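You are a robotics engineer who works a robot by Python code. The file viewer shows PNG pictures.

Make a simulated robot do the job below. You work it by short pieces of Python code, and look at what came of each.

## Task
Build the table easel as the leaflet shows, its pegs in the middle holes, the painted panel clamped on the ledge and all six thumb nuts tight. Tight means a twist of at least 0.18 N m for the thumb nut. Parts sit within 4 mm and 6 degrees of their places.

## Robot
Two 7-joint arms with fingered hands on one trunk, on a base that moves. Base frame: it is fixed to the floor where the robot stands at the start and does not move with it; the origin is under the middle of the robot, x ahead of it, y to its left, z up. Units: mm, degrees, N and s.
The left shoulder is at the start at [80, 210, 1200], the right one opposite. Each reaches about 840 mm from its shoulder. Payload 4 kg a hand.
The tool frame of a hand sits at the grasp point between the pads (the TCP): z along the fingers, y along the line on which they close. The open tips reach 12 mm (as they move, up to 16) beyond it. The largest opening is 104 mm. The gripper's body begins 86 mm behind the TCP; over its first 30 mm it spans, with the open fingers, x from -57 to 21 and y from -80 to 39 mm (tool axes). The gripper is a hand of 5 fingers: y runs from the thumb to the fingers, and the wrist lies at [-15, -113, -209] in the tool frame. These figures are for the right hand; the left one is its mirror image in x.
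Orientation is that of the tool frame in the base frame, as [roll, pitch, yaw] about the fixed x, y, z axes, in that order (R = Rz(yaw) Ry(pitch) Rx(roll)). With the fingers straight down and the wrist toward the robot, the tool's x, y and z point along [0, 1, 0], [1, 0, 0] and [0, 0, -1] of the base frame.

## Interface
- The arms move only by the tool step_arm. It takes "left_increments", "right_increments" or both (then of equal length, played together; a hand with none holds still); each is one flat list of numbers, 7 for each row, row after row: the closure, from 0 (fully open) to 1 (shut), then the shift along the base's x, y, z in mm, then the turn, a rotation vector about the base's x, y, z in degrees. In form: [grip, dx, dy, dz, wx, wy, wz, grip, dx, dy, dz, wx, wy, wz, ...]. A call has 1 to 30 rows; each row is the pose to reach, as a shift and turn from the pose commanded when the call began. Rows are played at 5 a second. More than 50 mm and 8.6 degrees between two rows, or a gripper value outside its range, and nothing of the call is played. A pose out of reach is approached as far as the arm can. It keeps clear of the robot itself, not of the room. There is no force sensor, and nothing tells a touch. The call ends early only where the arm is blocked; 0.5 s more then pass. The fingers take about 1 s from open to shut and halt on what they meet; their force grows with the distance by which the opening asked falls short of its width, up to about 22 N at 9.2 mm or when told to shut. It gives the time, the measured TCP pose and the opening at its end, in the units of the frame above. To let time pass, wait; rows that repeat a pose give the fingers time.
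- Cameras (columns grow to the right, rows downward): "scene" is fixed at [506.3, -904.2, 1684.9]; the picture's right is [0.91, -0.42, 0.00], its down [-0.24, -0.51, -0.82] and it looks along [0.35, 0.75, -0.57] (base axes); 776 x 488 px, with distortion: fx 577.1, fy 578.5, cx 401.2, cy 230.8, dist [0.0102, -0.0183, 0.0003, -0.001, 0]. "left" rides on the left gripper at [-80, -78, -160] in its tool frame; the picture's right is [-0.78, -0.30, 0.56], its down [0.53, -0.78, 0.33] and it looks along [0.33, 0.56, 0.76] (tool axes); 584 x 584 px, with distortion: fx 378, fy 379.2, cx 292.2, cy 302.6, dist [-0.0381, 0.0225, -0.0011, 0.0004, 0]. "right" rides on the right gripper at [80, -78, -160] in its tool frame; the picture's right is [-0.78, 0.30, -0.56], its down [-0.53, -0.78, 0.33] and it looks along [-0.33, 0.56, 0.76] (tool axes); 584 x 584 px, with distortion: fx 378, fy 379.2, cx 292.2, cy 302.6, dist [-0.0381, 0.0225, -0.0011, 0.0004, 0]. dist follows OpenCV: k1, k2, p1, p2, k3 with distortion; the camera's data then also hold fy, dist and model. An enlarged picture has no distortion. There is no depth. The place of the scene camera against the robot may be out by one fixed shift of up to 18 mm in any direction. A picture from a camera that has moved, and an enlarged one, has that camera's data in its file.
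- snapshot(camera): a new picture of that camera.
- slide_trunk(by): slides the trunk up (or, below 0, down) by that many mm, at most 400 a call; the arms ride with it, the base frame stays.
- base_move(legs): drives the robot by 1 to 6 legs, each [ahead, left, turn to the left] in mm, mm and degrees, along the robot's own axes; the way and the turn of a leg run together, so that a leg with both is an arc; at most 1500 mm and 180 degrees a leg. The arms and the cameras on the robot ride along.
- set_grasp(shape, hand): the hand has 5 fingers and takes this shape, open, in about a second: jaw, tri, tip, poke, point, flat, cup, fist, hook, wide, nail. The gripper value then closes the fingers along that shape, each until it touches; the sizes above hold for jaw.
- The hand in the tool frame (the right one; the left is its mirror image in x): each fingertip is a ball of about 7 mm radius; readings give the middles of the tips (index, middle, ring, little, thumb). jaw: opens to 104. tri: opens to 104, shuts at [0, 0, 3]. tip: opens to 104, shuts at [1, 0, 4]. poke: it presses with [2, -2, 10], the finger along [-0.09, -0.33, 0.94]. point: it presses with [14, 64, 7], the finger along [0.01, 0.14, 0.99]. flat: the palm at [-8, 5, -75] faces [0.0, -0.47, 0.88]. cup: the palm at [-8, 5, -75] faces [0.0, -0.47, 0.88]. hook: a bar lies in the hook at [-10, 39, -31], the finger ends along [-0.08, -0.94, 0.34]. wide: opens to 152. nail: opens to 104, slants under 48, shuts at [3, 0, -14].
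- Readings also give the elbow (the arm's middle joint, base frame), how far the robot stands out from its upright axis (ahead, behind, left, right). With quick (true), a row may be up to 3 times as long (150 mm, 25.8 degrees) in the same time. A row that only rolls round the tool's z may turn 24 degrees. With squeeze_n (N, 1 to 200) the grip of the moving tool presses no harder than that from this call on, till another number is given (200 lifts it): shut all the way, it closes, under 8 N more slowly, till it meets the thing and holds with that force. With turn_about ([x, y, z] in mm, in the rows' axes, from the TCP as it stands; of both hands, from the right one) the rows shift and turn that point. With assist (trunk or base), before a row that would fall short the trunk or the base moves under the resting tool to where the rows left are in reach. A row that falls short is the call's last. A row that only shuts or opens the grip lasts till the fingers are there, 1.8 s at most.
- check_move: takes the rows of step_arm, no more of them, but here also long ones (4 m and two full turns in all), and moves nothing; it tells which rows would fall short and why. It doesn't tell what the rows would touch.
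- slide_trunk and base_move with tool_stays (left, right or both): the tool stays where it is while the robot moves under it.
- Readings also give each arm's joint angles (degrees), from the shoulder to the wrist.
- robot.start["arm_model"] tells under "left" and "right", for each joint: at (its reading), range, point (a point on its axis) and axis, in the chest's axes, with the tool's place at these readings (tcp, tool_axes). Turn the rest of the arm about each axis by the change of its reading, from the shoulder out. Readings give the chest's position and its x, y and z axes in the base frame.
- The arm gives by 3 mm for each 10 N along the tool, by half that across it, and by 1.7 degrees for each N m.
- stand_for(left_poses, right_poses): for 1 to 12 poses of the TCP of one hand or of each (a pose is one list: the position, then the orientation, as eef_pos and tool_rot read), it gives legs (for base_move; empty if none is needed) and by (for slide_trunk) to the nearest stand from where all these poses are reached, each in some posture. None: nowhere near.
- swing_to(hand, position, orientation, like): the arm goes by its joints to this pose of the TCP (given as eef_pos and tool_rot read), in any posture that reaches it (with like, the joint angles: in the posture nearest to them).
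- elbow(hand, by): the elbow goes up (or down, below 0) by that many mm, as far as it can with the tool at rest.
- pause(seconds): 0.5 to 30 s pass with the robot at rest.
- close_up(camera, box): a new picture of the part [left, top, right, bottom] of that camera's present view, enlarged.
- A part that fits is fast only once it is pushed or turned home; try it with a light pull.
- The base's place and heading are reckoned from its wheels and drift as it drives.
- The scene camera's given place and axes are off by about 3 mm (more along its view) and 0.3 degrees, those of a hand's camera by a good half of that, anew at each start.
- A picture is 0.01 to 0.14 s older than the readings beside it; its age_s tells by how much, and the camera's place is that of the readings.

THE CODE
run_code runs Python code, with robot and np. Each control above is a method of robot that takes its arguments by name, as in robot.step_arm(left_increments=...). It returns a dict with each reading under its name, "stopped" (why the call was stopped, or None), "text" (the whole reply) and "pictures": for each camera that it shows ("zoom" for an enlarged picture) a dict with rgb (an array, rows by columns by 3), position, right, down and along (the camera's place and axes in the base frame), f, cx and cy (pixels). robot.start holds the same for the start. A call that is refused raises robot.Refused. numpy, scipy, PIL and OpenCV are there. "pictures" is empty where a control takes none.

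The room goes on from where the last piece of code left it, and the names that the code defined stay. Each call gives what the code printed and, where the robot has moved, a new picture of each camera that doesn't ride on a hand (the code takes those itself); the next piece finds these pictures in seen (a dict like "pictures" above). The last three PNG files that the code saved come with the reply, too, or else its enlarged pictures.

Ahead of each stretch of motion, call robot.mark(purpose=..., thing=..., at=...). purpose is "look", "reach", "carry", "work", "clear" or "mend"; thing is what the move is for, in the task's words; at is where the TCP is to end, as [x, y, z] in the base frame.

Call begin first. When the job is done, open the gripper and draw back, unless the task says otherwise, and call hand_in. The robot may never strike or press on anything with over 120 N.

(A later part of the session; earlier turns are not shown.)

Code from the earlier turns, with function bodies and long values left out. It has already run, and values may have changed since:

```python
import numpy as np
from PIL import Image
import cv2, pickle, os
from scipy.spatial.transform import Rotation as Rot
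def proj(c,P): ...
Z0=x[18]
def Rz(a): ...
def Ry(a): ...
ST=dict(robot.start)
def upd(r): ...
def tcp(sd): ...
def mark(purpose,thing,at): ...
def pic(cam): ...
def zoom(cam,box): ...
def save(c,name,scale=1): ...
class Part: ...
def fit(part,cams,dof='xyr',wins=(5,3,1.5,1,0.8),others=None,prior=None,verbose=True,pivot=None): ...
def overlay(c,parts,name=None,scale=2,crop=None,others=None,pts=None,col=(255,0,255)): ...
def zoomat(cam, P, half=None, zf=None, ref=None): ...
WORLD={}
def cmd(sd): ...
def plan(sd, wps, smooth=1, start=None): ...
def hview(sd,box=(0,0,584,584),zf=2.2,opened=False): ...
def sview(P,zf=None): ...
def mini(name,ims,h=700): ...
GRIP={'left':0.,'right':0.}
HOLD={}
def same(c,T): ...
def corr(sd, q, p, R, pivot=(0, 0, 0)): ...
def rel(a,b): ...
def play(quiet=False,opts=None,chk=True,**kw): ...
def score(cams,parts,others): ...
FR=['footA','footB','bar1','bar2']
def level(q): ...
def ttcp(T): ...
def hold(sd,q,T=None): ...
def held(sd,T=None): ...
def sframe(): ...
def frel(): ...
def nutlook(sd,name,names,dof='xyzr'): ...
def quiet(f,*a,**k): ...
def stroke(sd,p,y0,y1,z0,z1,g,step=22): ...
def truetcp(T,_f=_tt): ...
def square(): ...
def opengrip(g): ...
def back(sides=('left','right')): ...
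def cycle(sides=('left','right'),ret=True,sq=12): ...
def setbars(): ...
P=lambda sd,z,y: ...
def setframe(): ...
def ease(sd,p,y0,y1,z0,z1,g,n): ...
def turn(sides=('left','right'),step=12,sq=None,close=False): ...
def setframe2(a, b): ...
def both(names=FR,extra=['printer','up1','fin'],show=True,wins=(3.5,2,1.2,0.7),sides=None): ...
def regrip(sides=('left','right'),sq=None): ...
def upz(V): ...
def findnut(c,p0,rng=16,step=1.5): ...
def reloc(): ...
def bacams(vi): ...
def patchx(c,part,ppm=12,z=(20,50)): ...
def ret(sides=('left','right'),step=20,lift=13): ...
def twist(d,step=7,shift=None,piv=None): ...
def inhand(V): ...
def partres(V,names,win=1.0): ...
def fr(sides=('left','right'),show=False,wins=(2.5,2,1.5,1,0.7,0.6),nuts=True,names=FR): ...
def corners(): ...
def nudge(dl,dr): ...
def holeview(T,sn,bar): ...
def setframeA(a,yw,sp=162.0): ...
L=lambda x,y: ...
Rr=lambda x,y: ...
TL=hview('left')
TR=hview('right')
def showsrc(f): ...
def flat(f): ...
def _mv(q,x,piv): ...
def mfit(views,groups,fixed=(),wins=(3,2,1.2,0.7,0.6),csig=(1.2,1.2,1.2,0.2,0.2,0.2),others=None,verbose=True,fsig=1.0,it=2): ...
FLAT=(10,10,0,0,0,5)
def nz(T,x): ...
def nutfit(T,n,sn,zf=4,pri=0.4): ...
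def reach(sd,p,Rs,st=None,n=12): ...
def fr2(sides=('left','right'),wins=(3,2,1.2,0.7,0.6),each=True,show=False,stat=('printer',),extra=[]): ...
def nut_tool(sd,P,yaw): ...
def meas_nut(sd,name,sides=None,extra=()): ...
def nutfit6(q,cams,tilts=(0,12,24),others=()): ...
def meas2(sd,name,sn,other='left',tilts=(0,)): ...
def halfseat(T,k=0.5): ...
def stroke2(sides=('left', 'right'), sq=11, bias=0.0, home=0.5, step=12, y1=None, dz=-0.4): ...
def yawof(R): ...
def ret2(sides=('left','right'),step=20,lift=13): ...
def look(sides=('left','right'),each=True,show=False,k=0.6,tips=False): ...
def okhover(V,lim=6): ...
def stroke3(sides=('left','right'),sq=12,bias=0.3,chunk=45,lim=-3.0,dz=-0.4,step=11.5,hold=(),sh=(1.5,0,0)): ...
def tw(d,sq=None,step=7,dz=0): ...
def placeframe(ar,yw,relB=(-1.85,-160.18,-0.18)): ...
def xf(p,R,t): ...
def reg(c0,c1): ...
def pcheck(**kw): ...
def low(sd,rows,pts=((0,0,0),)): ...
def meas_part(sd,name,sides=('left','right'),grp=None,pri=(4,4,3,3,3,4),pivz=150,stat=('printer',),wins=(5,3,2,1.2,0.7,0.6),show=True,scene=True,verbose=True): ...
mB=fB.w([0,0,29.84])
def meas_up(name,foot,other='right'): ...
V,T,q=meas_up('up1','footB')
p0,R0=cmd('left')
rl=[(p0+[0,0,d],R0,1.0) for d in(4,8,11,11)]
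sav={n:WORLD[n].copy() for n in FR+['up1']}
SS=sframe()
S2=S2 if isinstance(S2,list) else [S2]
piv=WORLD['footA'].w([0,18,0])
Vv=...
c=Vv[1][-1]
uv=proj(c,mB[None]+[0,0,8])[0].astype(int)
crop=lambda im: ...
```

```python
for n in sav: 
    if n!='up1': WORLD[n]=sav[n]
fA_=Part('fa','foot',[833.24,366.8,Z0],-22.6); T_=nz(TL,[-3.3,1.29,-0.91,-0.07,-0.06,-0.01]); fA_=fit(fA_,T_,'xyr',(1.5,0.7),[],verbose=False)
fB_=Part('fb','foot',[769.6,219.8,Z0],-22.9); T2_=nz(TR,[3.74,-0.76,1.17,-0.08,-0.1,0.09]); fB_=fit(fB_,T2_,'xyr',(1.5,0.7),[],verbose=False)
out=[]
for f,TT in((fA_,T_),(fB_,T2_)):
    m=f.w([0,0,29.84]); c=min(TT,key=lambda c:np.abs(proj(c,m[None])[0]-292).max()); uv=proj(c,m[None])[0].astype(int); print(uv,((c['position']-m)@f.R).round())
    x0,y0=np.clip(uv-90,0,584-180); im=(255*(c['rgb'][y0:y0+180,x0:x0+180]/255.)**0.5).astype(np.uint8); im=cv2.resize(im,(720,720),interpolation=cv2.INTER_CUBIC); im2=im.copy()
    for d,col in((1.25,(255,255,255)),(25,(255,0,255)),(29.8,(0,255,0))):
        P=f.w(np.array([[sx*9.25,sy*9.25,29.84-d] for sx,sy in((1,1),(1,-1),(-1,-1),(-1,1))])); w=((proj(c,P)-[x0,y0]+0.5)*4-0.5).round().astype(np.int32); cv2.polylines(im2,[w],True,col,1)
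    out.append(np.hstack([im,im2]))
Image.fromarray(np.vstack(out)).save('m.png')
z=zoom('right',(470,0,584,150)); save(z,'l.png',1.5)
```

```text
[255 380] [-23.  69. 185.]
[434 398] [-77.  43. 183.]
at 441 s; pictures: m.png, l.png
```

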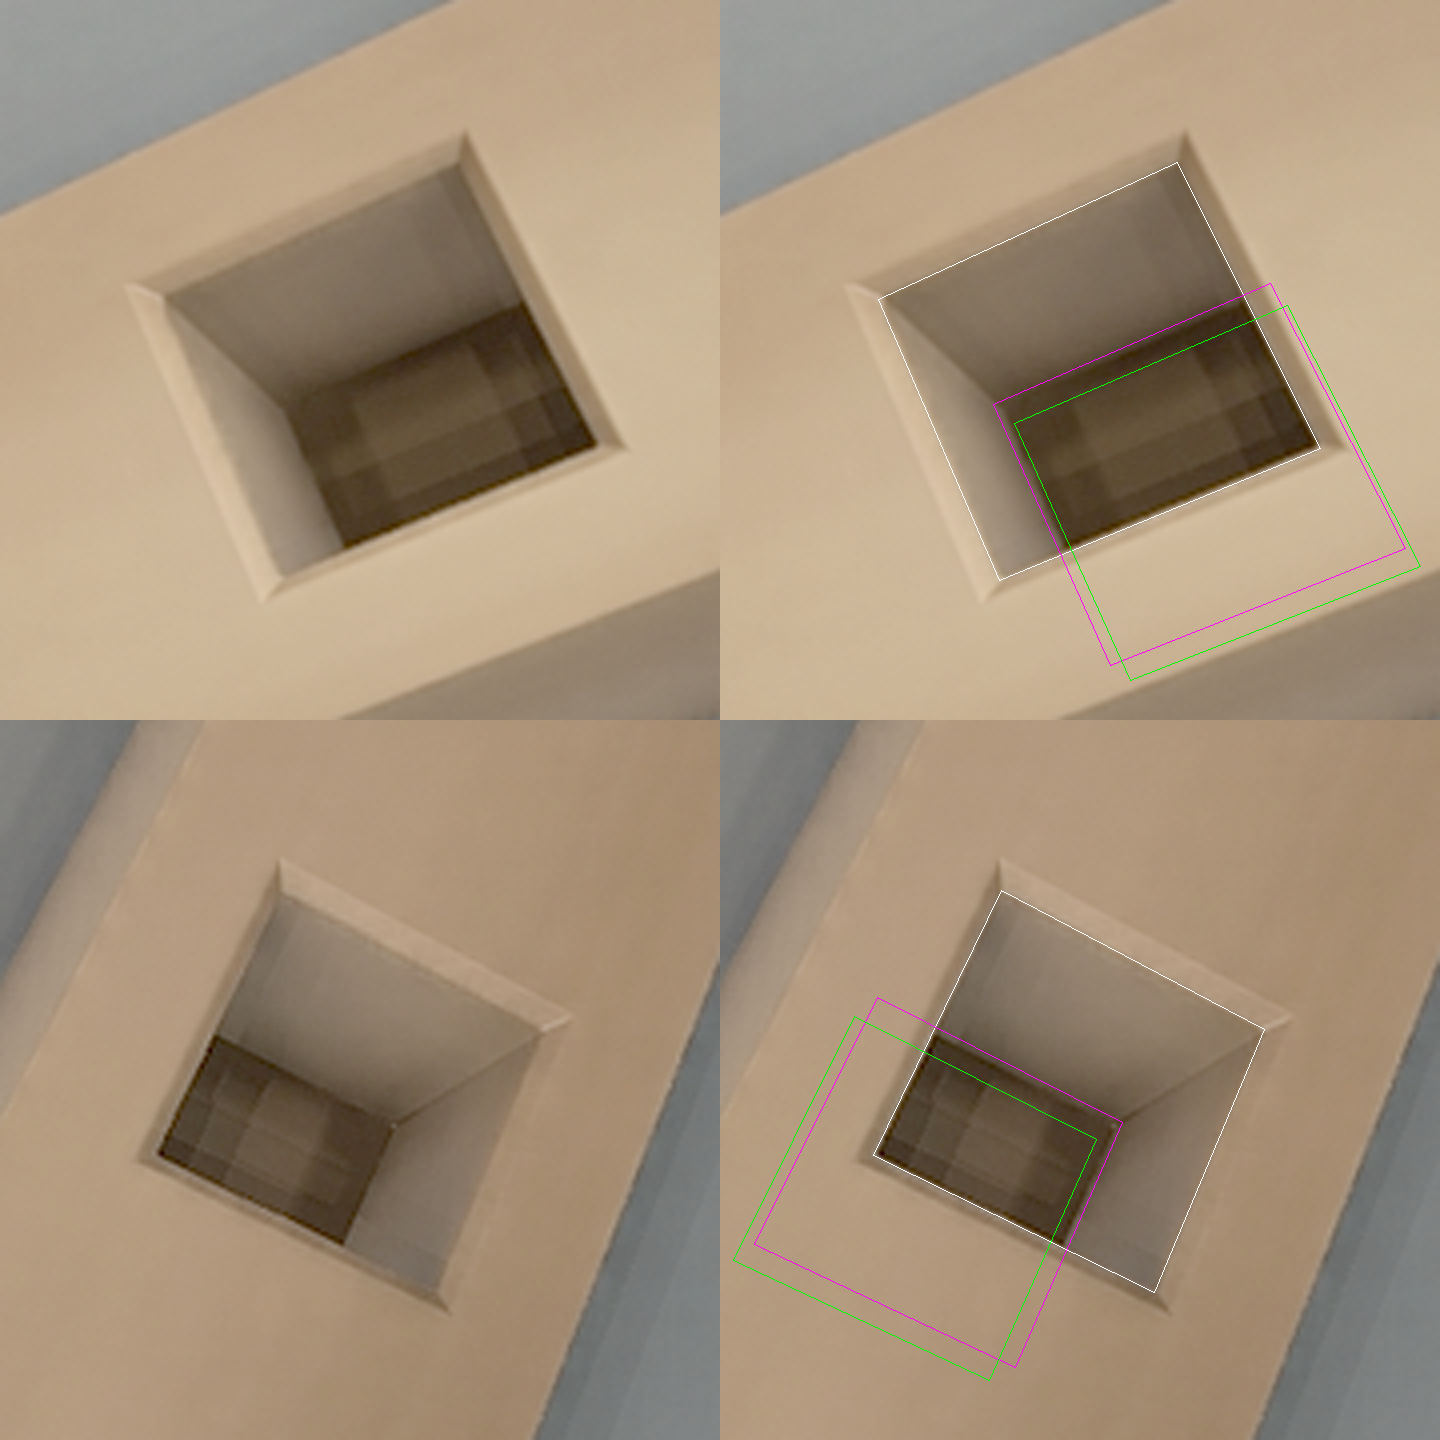

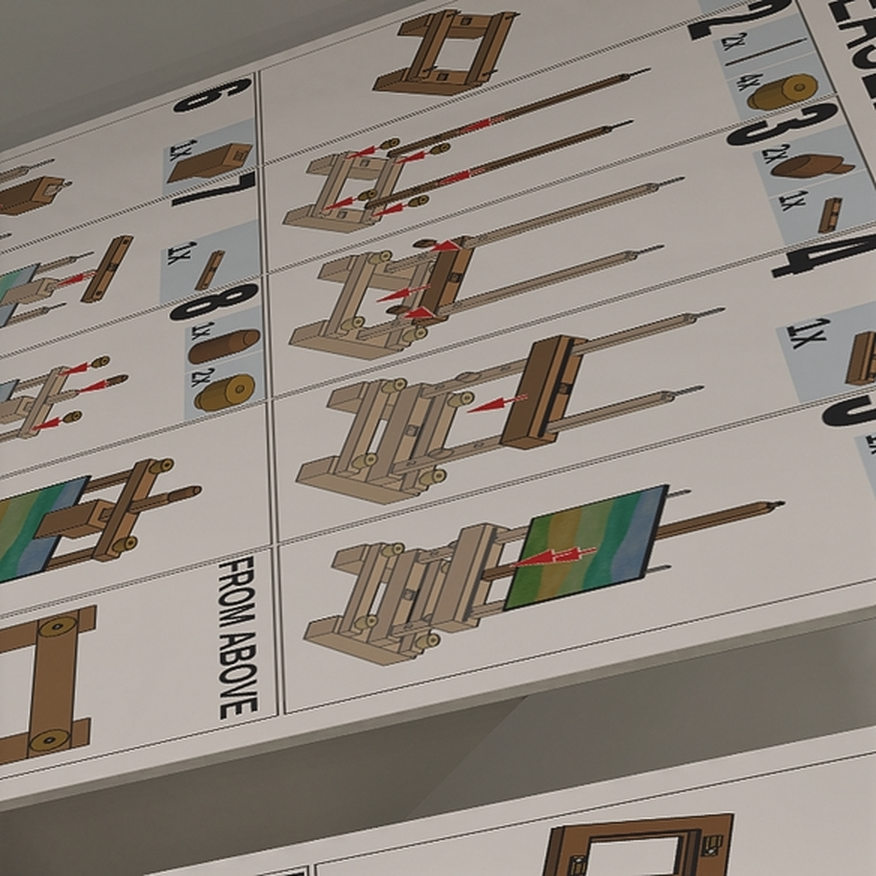

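```python
T=Vv[0]; hold('left',WORLD['up1'],T); halfseat(T,0.5)
p0,R0=cmd('left'); qn=held('left'); fB=WORLD['footB']; mB=fB.w([0,0,29.84])
c=qn.w([0,0,150]); print('grip point rel mortise',(c-mB).round(2),'bottom',(qn.p-mB).round(2))
dz=(mB[2]+2.5)-qn.p[2]; sh=np.r_[(mB-(c+qn.p)/2)[:2],0]
rl=[(p0+sh*k+[0,0,dz*k],R0,1.0) for k in(0.2,0.5,0.8,1,1)]+[(p0+sh+[0,0,dz-d],R0,1.0) for d in(2,4,6,6)]
mark('work','upright',p0-[0,0,8])
play(left=rl)
V,T,q=meas_up('up1','footB')
```

```text
in hand [148.98, -4.48, 3.08] [-89.8, -0.0, 90.1] tcp [825.8, 183.9, 958.5] cmd off [0.2, -1.2, -0.2]
grip point rel mortise [ -0.8    0.27 129.77] bottom [  1.24  -0.32 -20.21]
left at [825.1, 182.5, 977.6] off [-0.4, -2.1, 2.3] [-0.0, -0.35, 0.06] open 9.8 q [89, 12, -56, 90, 100, -85, 6] t 443.1
  in hand [149.63, -5.8, 4.26] [-89.8, 0.2, 89.9] tcp [825.6, 184.2, 979.7] cmd off [0.1, -0.3, 4.4]
  in hand [149.53, -5.77, 4.24] [-89.9, -0.7, 89.9] tcp [825.7, 184.2, 979.6] cmd off [0.2, -0.3, 4.3]
rel to foot ([0.56, -1.73, 30.09], [-0.26, -0.81, 0.62]) A [823.4 340.8 800. ] -0.01
at 443 s; pictures: scene, c0.png
```

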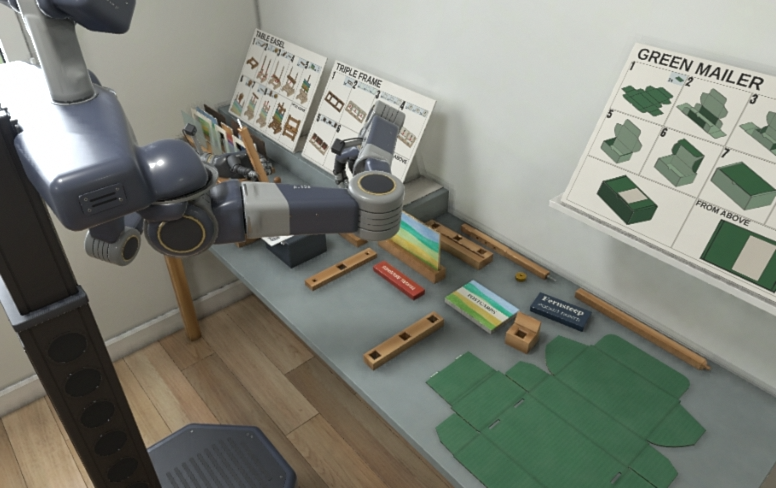

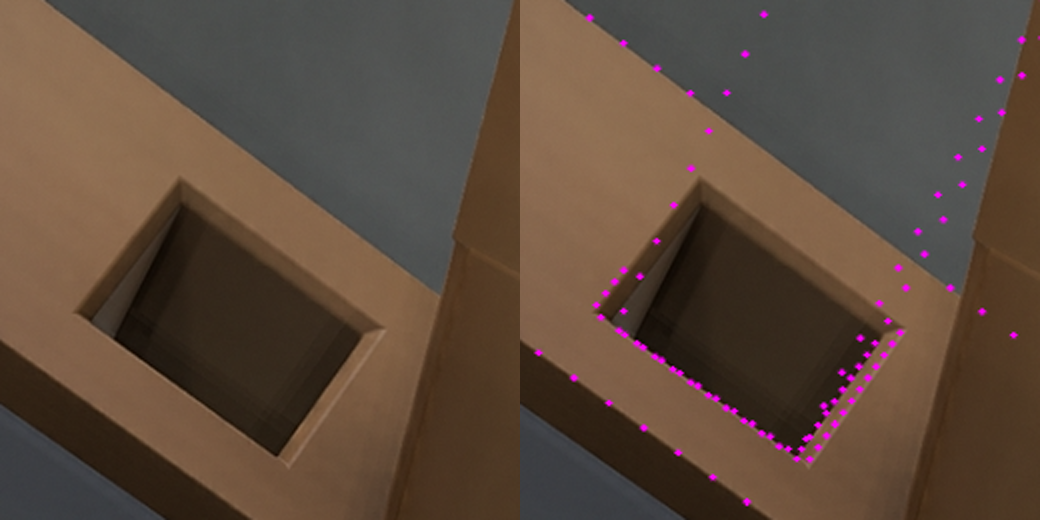

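```python
print(np.round(ST['left_fingertips'],1).tolist())
cl=pic('left'); cr=pic('right'); p,R=tcp('left')
zl=zoomat('left',[p],zf=3.5,ref=cl); S2=sview([p],zf=6); S2=S2 if isinstance(S2,list) else [S2]
mini('a.png',[cl['rgb'],cr['rgb']],750); mini('b.png',[zl['rgb'],S2[0]['rgb']],600)
```

```text
[[-9.3, 8.1, 3.5], [8.0, 12.0, 3.7], [24.5, -4.4, -64.3], [37.5, -4.8, -69.3], [2.1, -16.3, 3.1]]
at 443 s; pictures: a.png, b.png
```

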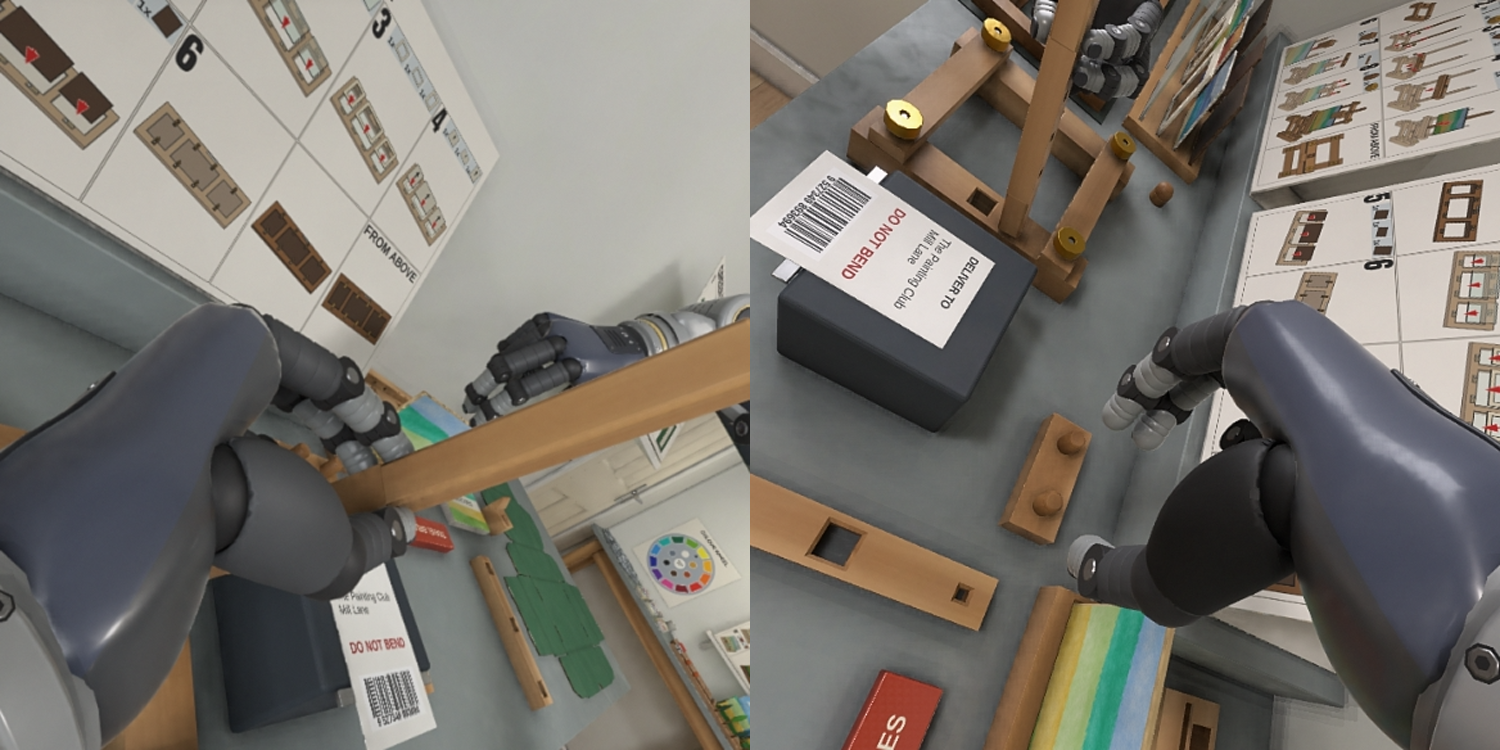

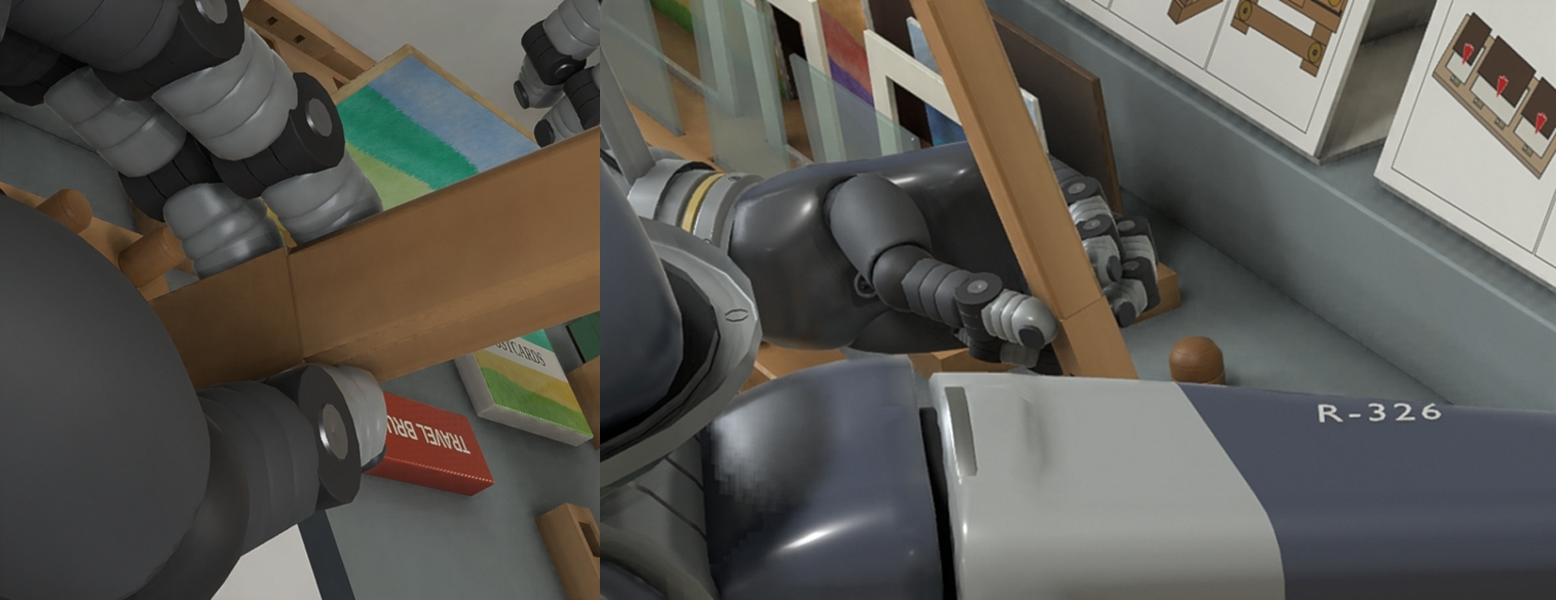

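```python
def handtilt(sd):
    f=np.array(ST[sd+'_fingertips']); d=f[1]-f[0]; return np.degrees(np.arctan(d[1]/d[0]))
n_,k_,pr_,Rr_=HOLD['left']; gpt=pr_+Rr_@[0,0,149.5]; D=Rz(handtilt('left')); print(handtilt('left'))
HOLD['left']=(n_,k_,gpt+D@(pr_-gpt),D@Rr_)
V,T,q=meas_part('left','up1',pri=(4,4,3,3,4,5),wins=(6,4,3,2,1.2,0.7,0.6)); print(rel(WORLD['footB'],q))
```

```text
12.70402361405684
  left [-0.42, -0.39, -0.21, 0.04, -0.05, 0.1] {'up1': (96, 0.24), 'footB': (11, 0.04), 'printer': (162, 0.12)}
  right [-0.58, 0.01, 0.3, -0.1, -0.11, 0.02] {'up1': (156, 0.15), 'footA': (118, 0.06), 'footB': (304, 0.06), 'bar1': (232, 0.16), 'bar2': (154, 0.1), 'printer': (283, 0.11)}
  scene [0.0, 0.0, 0.0, 0.0, 0.0, 0.0] {'up1': (114, 0.35), 'footB': (24, 0.17), 'bar2': (18, 0.48), 'printer': (94, 0.48)}
   up1 [851.11, 174.29, 832.21] [-2.55, -11.73, 1.13] d [0.4, 1.1, -0.57, -2.32, 1.8, 0.22] sd [0.17, 0.36, 0.29, 0.13, 0.05, 0.33]
   footA [823.05, 340.74, 799.95] [0.0, 0.0, 0.08] d [-0.03, 0.03, 0.0, 0.0, 0.0, 0.04] sd [0.22, 0.12, 0.0, 0.0, 0.0, 0.08]
  in hand [147.45, 22.9, 8.78] [-92.1, 0.1, 100.6] tcp [825.1, 183.8, 979.1] cmd off [-0.4, -0.8, 3.8]
([29.35, -6.22, 32.26], [-2.55, -11.73, 1.35])
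at 443 s; pictures: a.png
```

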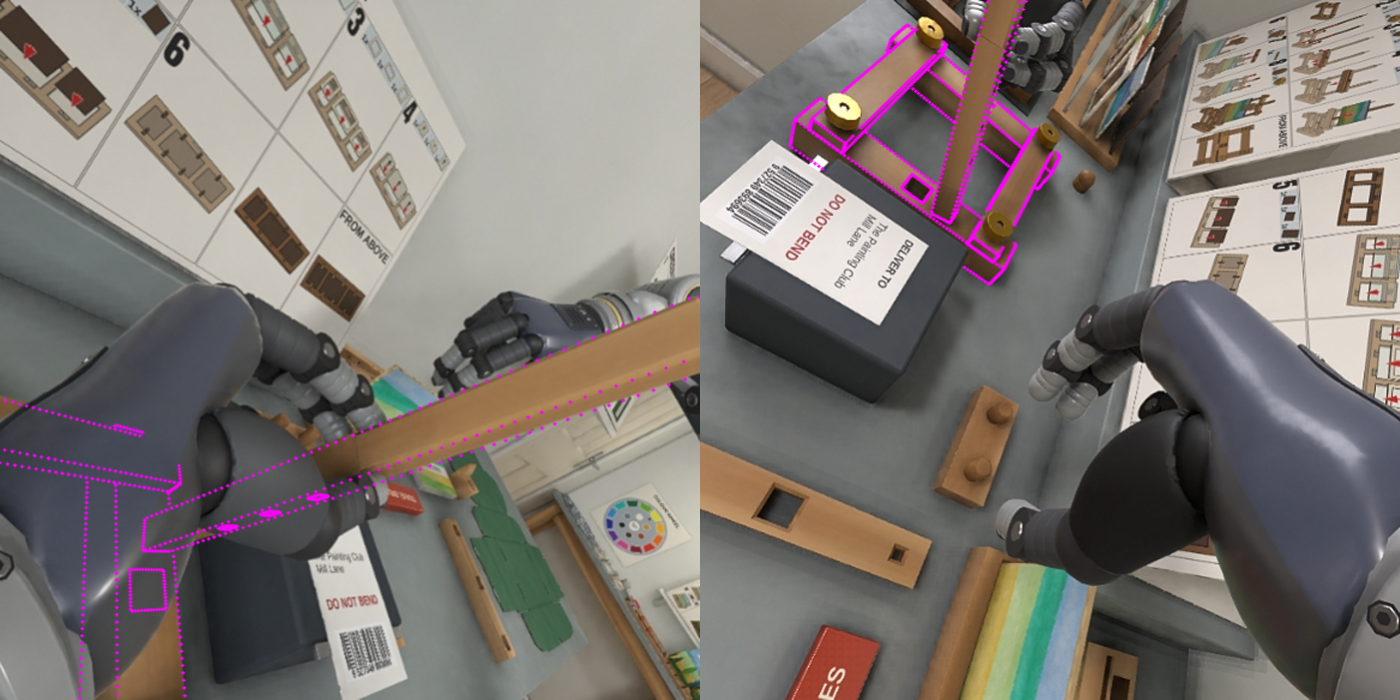

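```python
p0,R0=cmd('left'); mark('mend','upright',p0+[0,0,13])
play(left=[(p0+[0,0,d],R0,1.0) for d in(4,9,13,13,13)])
def retilt(sd,hgt=149.5,nom=0):
    n_,k_,pr_,Rr_=HOLD[sd]; gpt=pr_+Rr_@[0,0,hgt]; cur=np.degrees(np.arctan(Rr_[1,2]/Rr_[0,2])); D=Rz(handtilt(sd)-cur); HOLD[sd]=(n_,k_,gpt+D@(pr_-gpt),D@Rr_); print('finger tilt',round(handtilt(sd),1),np.round(ST[sd+'_fingertips'],1)[[0,1,4]].tolist())
retilt('left')
V,T,q=meas_part('left','up1',pri=(4,4,3,4,4,5),wins=(8,6,4,3,2,1.2,0.7,0.6),verbose=False); print(rel(WORLD['footB'],q))
```

```text
left at [825.5, 181.2, 988.7] off [0.0, -3.3, 0.4] [0.32, 0.08, -0.04] open 10.0 q [89, 13, -56, 92, 100, -85, 9] t 444.3
finger tilt -3.4 [[-8.8, 10.2, 4.6], [11.6, 9.0, 2.5], [-2.1, -16.8, 2.7]]
  in hand [147.29, -19.66, -0.04] [-88.4, 2.5, 84.2] tcp [825.2, 184.1, 988.5] cmd off [-0.3, -0.5, 0.2]
([-14.04, 1.76, 40.93], [1.39, 4.93, 3.93])
at 444 s; pictures: scene, a.png
```

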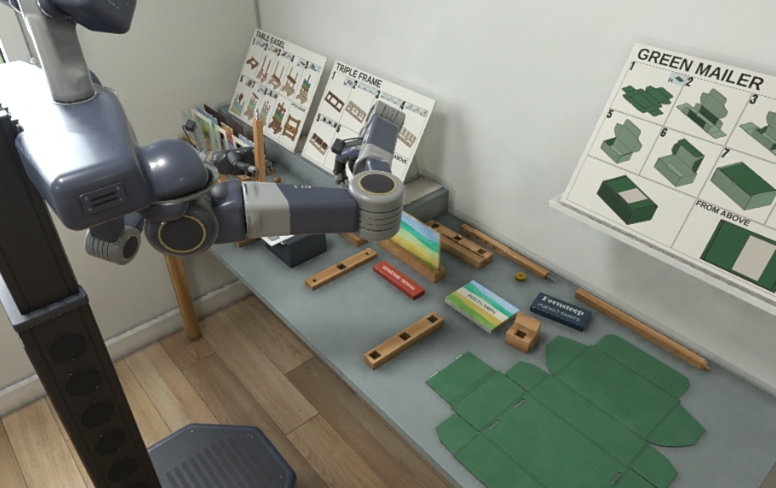

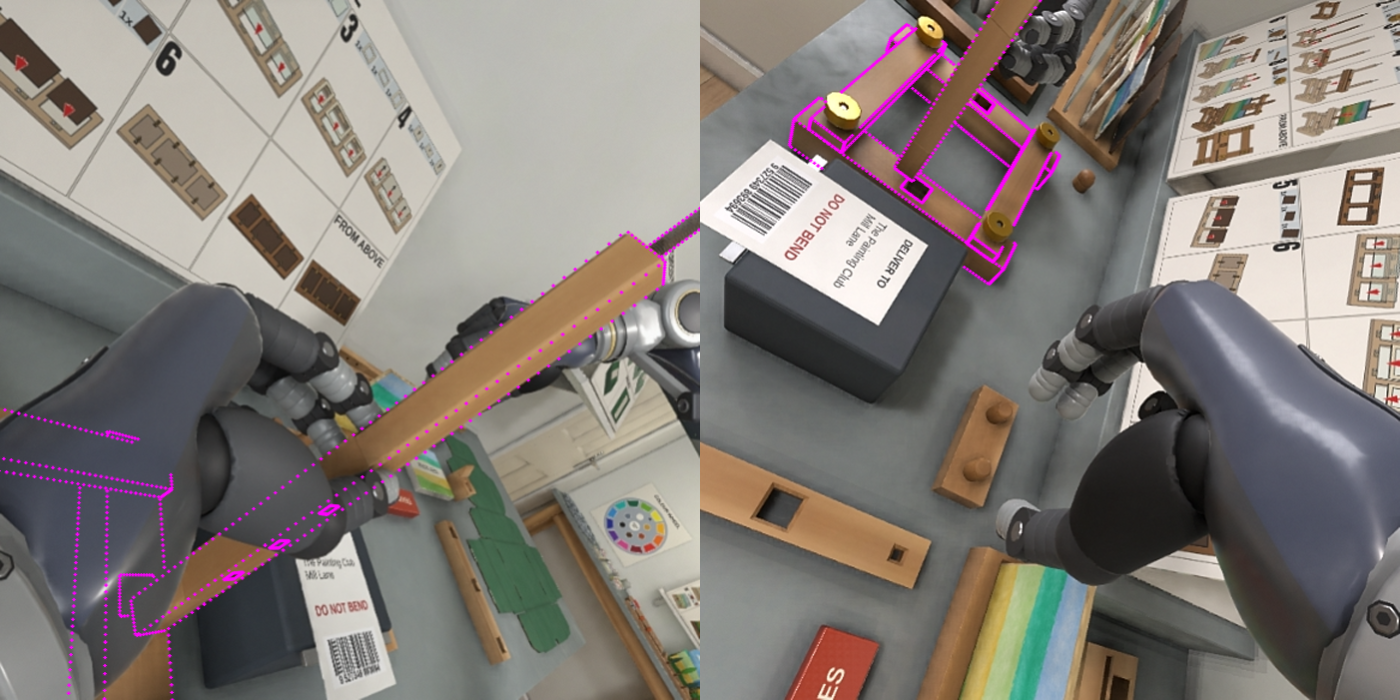

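```python
import time
ims=[]
for i in range(5):
    r=upd(robot.pause(seconds=0.5)) if i else None
    c=zoom('right',(130,60,250,200)); ims.append(c['rgb'][:, :]); print(ST['t'],round(handtilt('left'),1),np.round(ST['left_fingertips'],1)[[0,1,4]].tolist())
    if i==2: break
mini('a.png',ims,450)
```

```text
444.3 -3.4 [[-8.8, 10.2, 4.6], [11.6, 9.0, 2.5], [-2.1, -16.8, 2.7]]
444.8 -5.9 [[-6.0, 11.0, 4.0], [11.5, 9.2, 1.5], [-1.7, -16.8, 2.8]]
445.3 -4.1 [[-8.0, 10.6, 4.5], [11.5, 9.2, 1.5], [0.2, -17.1, 3.0]]
at 445 s; pictures: scene, a.png
```

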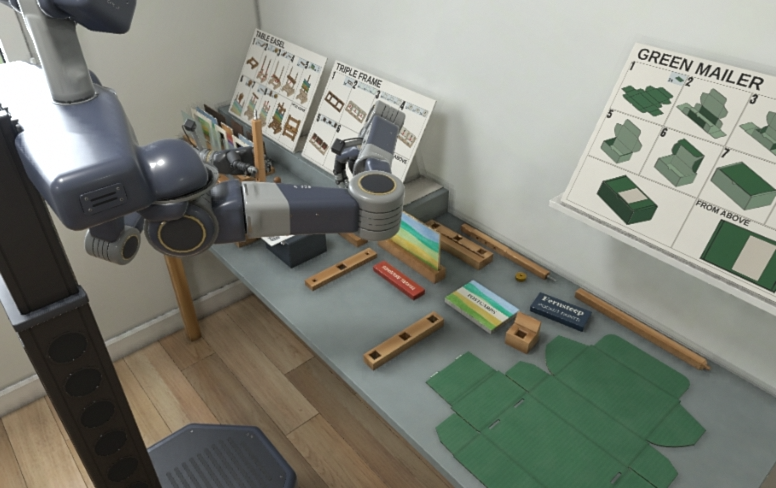

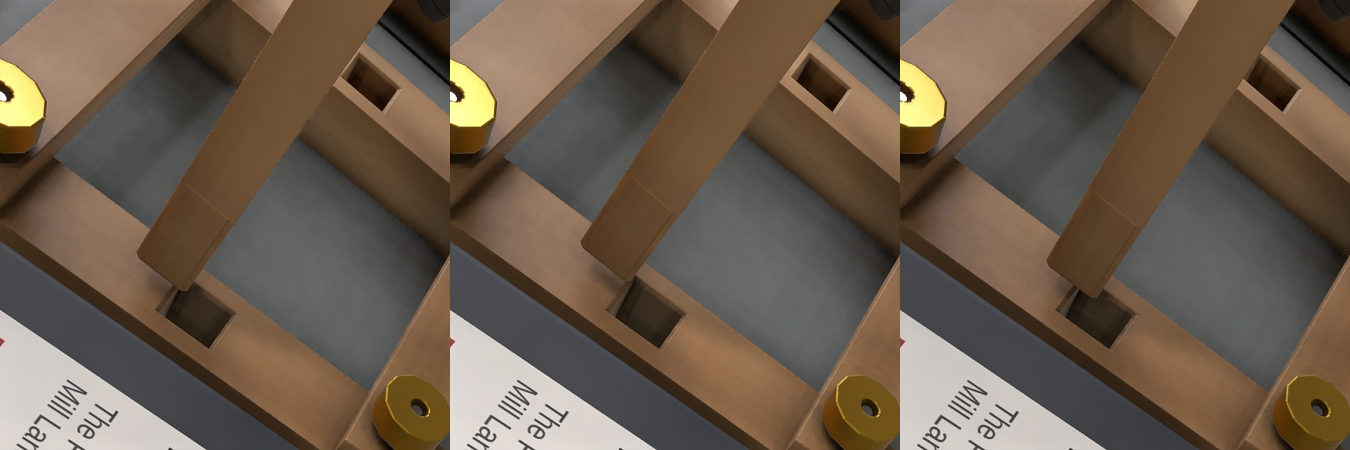

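```python
halfseat(T,0.6); qn=held('left'); fB=WORLD['footB']; mB=fB.w([0,0,29.84])
c=qn.w([0,0,149.5]); D=Rot.from_rotvec(0.3*Rot.from_matrix(fB.R@qn.R.T).as_rotvec()).as_matrix(); qn.R=D@qn.R; qn.p=c-qn.R@[0,0,149.5]
p,R=corr('left',qn,mB+[0,0,7],fB.R)
rl=plan('left',[(p,R,1.0,25,8)]); rl+=[rl[-1]]*2
play(opts=dict(squeeze_n=10),left=rl)
def m_up(name='up1',foot='footB'):
    quiet(retilt,'left'); print('fingers',round(handtilt('left'),1),np.round(ST['left_fingertips'],1)[[0,1,4]].tolist())
    quiet(meas_part,'left',name,pri=(4,4,3,4,4,5),wins=(8,6,4,3,2,1.2,0.7),verbose=False,show=False)
    return meas_up(name,foot)
V,T,q=m_up()
```

```text
left at [826.8, 183.2, 986.5] off [0.3, -1.6, 1.3] [0.03, 0.17, -0.17] open 11.8 q [86, 15, -55, 87, 106, -85, 3] t 446.8
fingers 5.1 [[-7.7, 10.9, 4.2], [8.1, 12.3, 4.7], [0.8, -17.0, 2.6]]
  in hand [148.89, 5.96, 8.48] [-91.7, -1.7, 93.9] tcp [826.5, 185.1, 985.8] cmd off [-0.0, 0.3, 0.7]
  in hand [148.89, 6.01, 8.54] [-91.7, -2.1, 93.9] tcp [826.5, 185.2, 985.9] cmd off [0.1, 0.3, 0.7]
rel to foot ([21.46, -8.23, 38.15], [-2.92, -8.22, -3.14]) A [822.8 340.8 800. ] 0.16
at 447 s; pictures: scene, c2.png
```

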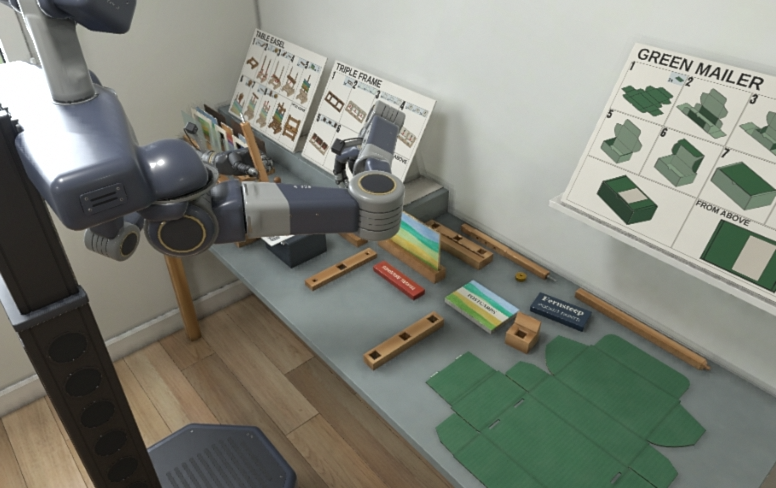

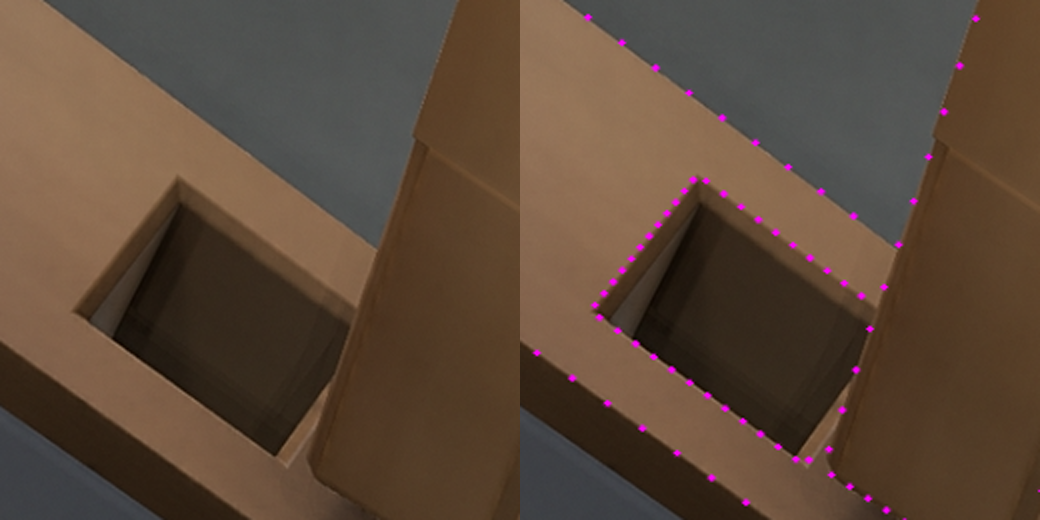

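```python
ims=[]
for i in range(3):
    if i: r=upd(robot.pause(seconds=0.5))
    c=zoom('right',(150,70,270,210)); ims.append(c['rgb']); print(ST['t'],round(handtilt('left'),1),np.round(ST['left_fingertips'],1)[[0,1,4]].tolist())
p,R=tcp('left'); zl=zoomat('left',[p],zf=4); zr=zoomat('right',[p-[0,0,10]],zf=6)
mini('a.png',ims,450); mini('b.png',[zl['rgb'],zr['rgb']],600)
```

```text
446.8 5.1 [[-7.7, 10.9, 4.2], [8.1, 12.3, 4.7], [0.8, -17.0, 2.6]]
447.3 5.3 [[-7.7, 10.9, 4.2], [7.5, 12.3, 3.2], [0.8, -17.0, 2.6]]
447.8 5.3 [[-7.7, 10.9, 4.2], [7.5, 12.3, 3.2], [-0.4, -17.3, 3.4]]
at 448 s; pictures: scene, a.png, b.png
```

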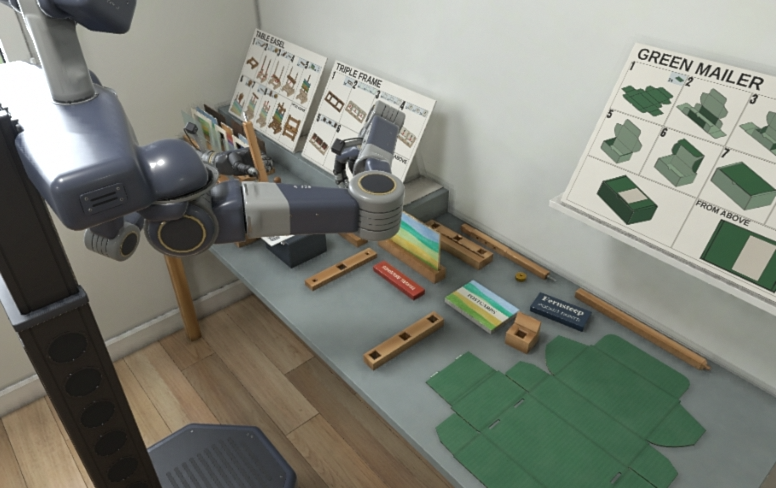

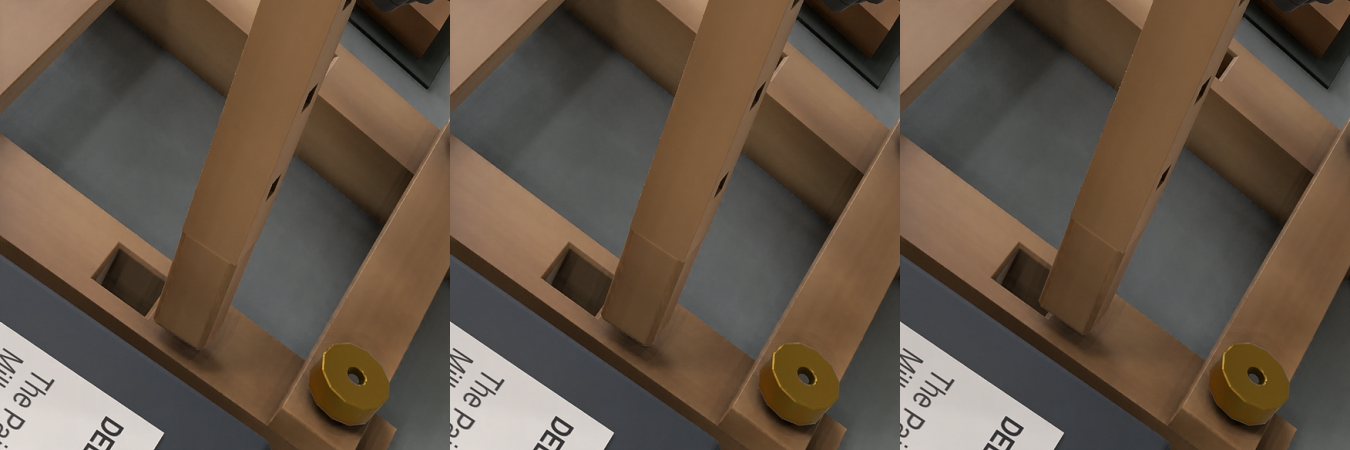

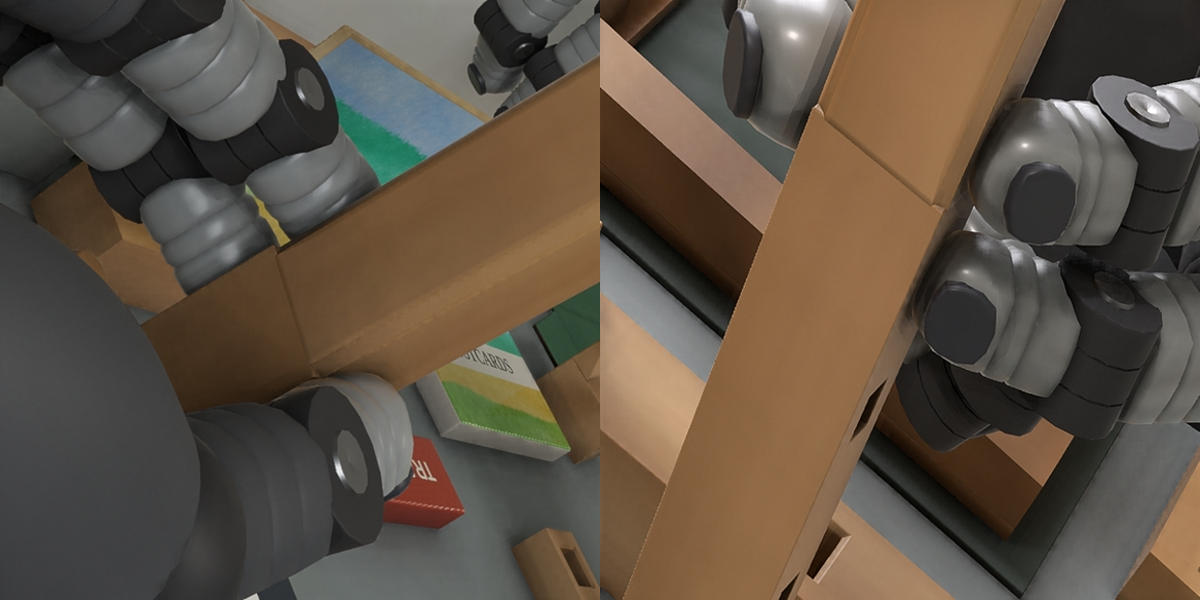

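```python
V,T,q=m_up()
halfseat(T,0.6); qn=held('left'); fB=WORLD['footB']; mB=fB.w([0,0,29.84])
def slant(f,th,edge_u,edge_z,v=0,top=29.84,w=9.0):
    """pose of a square post tilted th about v (top toward -u if th<0) with its low bottom edge at edge_u, edge_z over the hole of part f"""
    R=f.R@Ry(th); e=f.w([edge_u,v,top+edge_z]); return e-R@[w*np.sign(th) if th else -w,0,0],R
p,R=corr('left',qn,*slant(fB,-11,0.5,3.5))
rl=plan('left',[(p,R,1.0,25,8)]); rl+=[rl[-1]]*2
play(left=rl)
V,T,q=m_up(); print('low edge',((q.w([-9,0,0])-mB)@fB.R).round(1))
```

```text
fingers 5.3 [[-7.7, 10.9, 4.2], [7.5, 12.3, 3.2], [-0.4, -17.3, 3.4]]
  in hand [148.72, -0.56, 6.34] [-90.8, -0.9, 91.2] tcp [825.9, 185.1, 985.9] cmd off [-0.6, 0.2, 0.7]
  in hand [148.91, -0.63, 6.42] [-91.0, -1.6, 91.1] tcp [825.8, 184.8, 986.1] cmd off [-0.6, 0.0, 0.9]
rel to foot ([15.14, -6.19, 37.83], [-2.28, -5.74, -2.91]) A [822.7 340.8 800. ] 0.19
left at [806.2, 183.0, 981.9] off [0.3, -1.6, 0.0] [0.13, 0.16, -0.56] open 12.2 q [92, 8, -53, 91, 102, -90, -3] t 449.5
fingers 5.3 [[-7.7, 10.9, 4.2], [7.5, 12.3, 3.2], [-0.4, -17.3, 3.4]]
  in hand [148.55, 2.97, 8.36] [-91.2, 2.4, 92.1] tcp [805.1, 185.0, 982.6] cmd off [-0.8, 0.4, 0.7]
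  in hand [148.69, 2.28, 9.87] [-91.8, 3.3, 91.9] tcp [805.2, 185.3, 983.4] cmd off [-0.7, 0.7, 1.6]
rel to foot ([11.86, -2.4, 37.34], [-1.58, -11.97, 4.44]) A [823.2 340.9 800. ] 0.04
low edge [ 3.1 -3.   5.6]
at 450 s; pictures: scene, c5.png, c1.png
```

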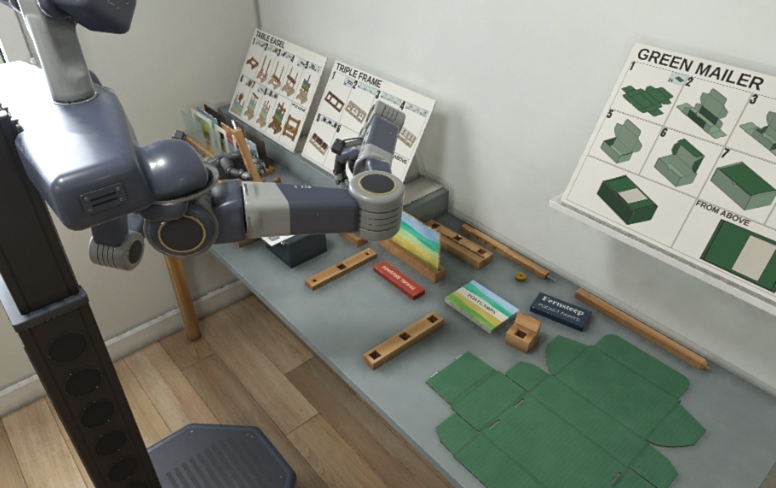

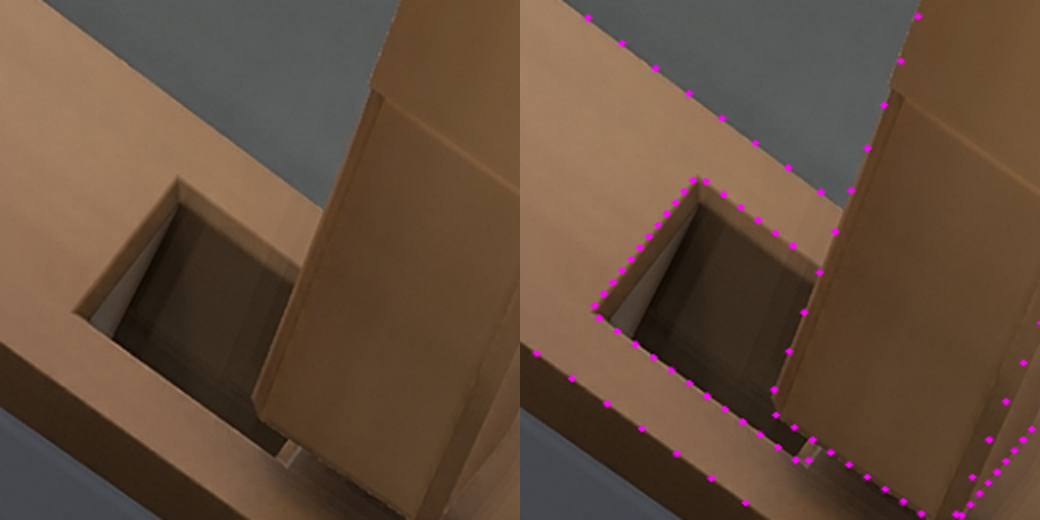

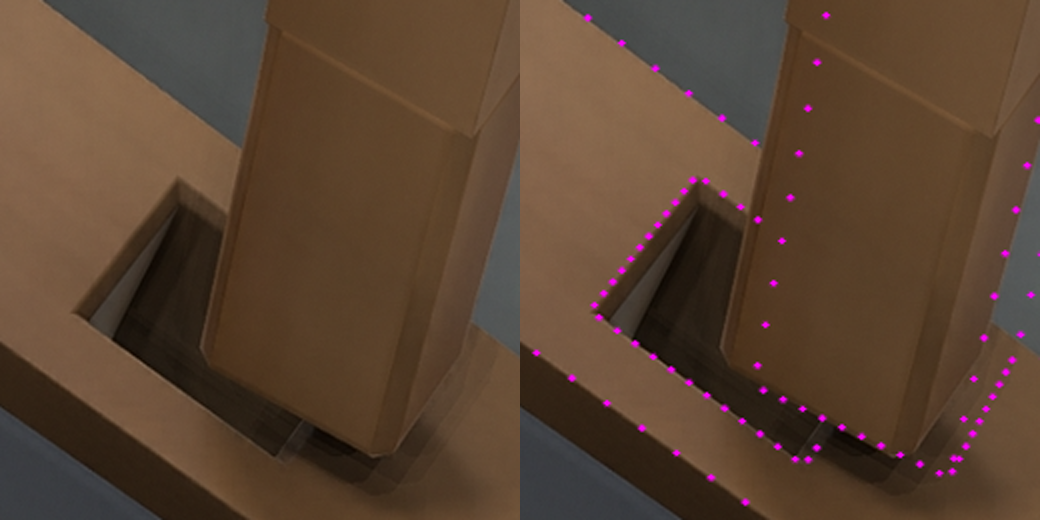

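```python
def m_post(name='up1',foot='footB',sd='left',oth='right',hgt=149.5,angs=np.arange(-5,5.1,1.25),top=29.84,grp=None,H0=None,zs=5):
    grp=grp or FR
    V=[hview(sd),hview(oth,opened=GRIP[oth]<0.6)]; SS=sframe()
    V=mfit(V+[SS],[(grp,FLAT)],['printer'],wins=(3,2,1.2,0.7),csig=(2,2,2,0.25,0.25,0.25),fsig=2,verbose=False,others=[n for n in WORLD if n!=name])
    f=WORLD[foot]; m=f.w([0,0,top])
    zr=same(zoomat(oth,[m+[0,0,15]],zf=6,ref=same(pic(oth),V[1])),V[1]); zr['x']=V[1][0]['x']
    if H0 is not None: HOLD[sd]=H0
    q0=held(sd,V[0]); S2=sview([q0.w([0,0,200])],zf=zs); S2=S2 if isinstance(S2,list) else [S2]
    cams=V[0]+V[1]+[zr]+S2; R=ttcp(V[0])[1]; c=q0.w([0,0,hgt]); cand=[]
    oo=[WORLD[n] for n in WORLD if n!=name]
    for a in angs:
        b=_mv(q0,np.r_[0,0,0,R@np.array([0,0.3*a,a])],c)
        try: b=fit(b,cams,'xyzabr',(2.5,1.5,0.9),oo,(2,2,2,2,2,3),False,pivot=[0,0,hgt]); cand.append((score(cams,[b],oo),b))
        except Exception as e: pass
    cand.sort(key=lambda c:-c[0]); WORLD[name]=cand[0][1]
    V=mfit([V[0],V[1]+[zr],V[2]+S2],[(name,(3,3,2,2,2,4),c),(grp,(1,1,0,0,0,0.5))],['printer'],wins=(1.2,0.8,0.6,0.5),csig=(2,2,2,0.25,0.25,0.25),fsig=2,verbose=False)
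    q=WORLD[name]; hold(sd,q,V[0]); f=WORLD[foot]
    print('scores',[round(c[0]) for c in cand],'rel',rel(f,q),'A',WORLD['footA'].p[:2].round(1),round(WORLD['footA'].yaw(),2),'fingers',np.round(ST[sd+'_fingertips'],1)[[0,1,4]].tolist())
    c=V[1][-1]; uv=proj(c,m[None]+[0,0,8])[0].astype(int)
    crop=lambda im:cv2.resize(np.asarray(im)[max(0,uv[1]-130):uv[1]+130,max(0,uv[0]-130):uv[0]+130],(520,520),interpolation=cv2.INTER_CUBIC)
    global NPIC; NPIC=globals().get('NPIC',0)+1
    Image.fromarray(np.hstack([crop(c['rgb']),crop(overlay(c,[q,f],scale=1))])).save('p%d.png'%NPIC)
    return V,V[0],q
n_,k_,pr_,Rr_=HOLD['left']; Rr0=Rot.from_euler('xyz',[-90.8,-1.5,91],degrees=True).as_matrix(); H0=(n_,k_,np.array([148.8,-0.6,6.2]),Rr0)
V,T,q=m_post(H0=H0); fB=WORLD['footB']; mB=fB.w([0,0,29.84]); print('low edge',((q.w([-9,0,0])-mB)@fB.R).round(1))
```

```text
in hand [149.04, -0.84, 7.01] [-91.3, -1.4, 91.0] tcp [805.5, 185.0, 981.9] cmd off [-0.4, 0.4, 0.1]
scores [186, 185, 171, 87, 68, 67, 56, 47, 45] rel ([8.71, -0.62, 34.99], [-0.37, -11.01, -0.17]) A [823.5 340.8] -0.02 fingers [[-7.7, 10.9, 4.2], [7.5, 12.3, 3.2], [-0.4, -17.3, 3.4]]
low edge [-0.1 -0.6  3.4]
at 450 s; pictures: p1.png
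```

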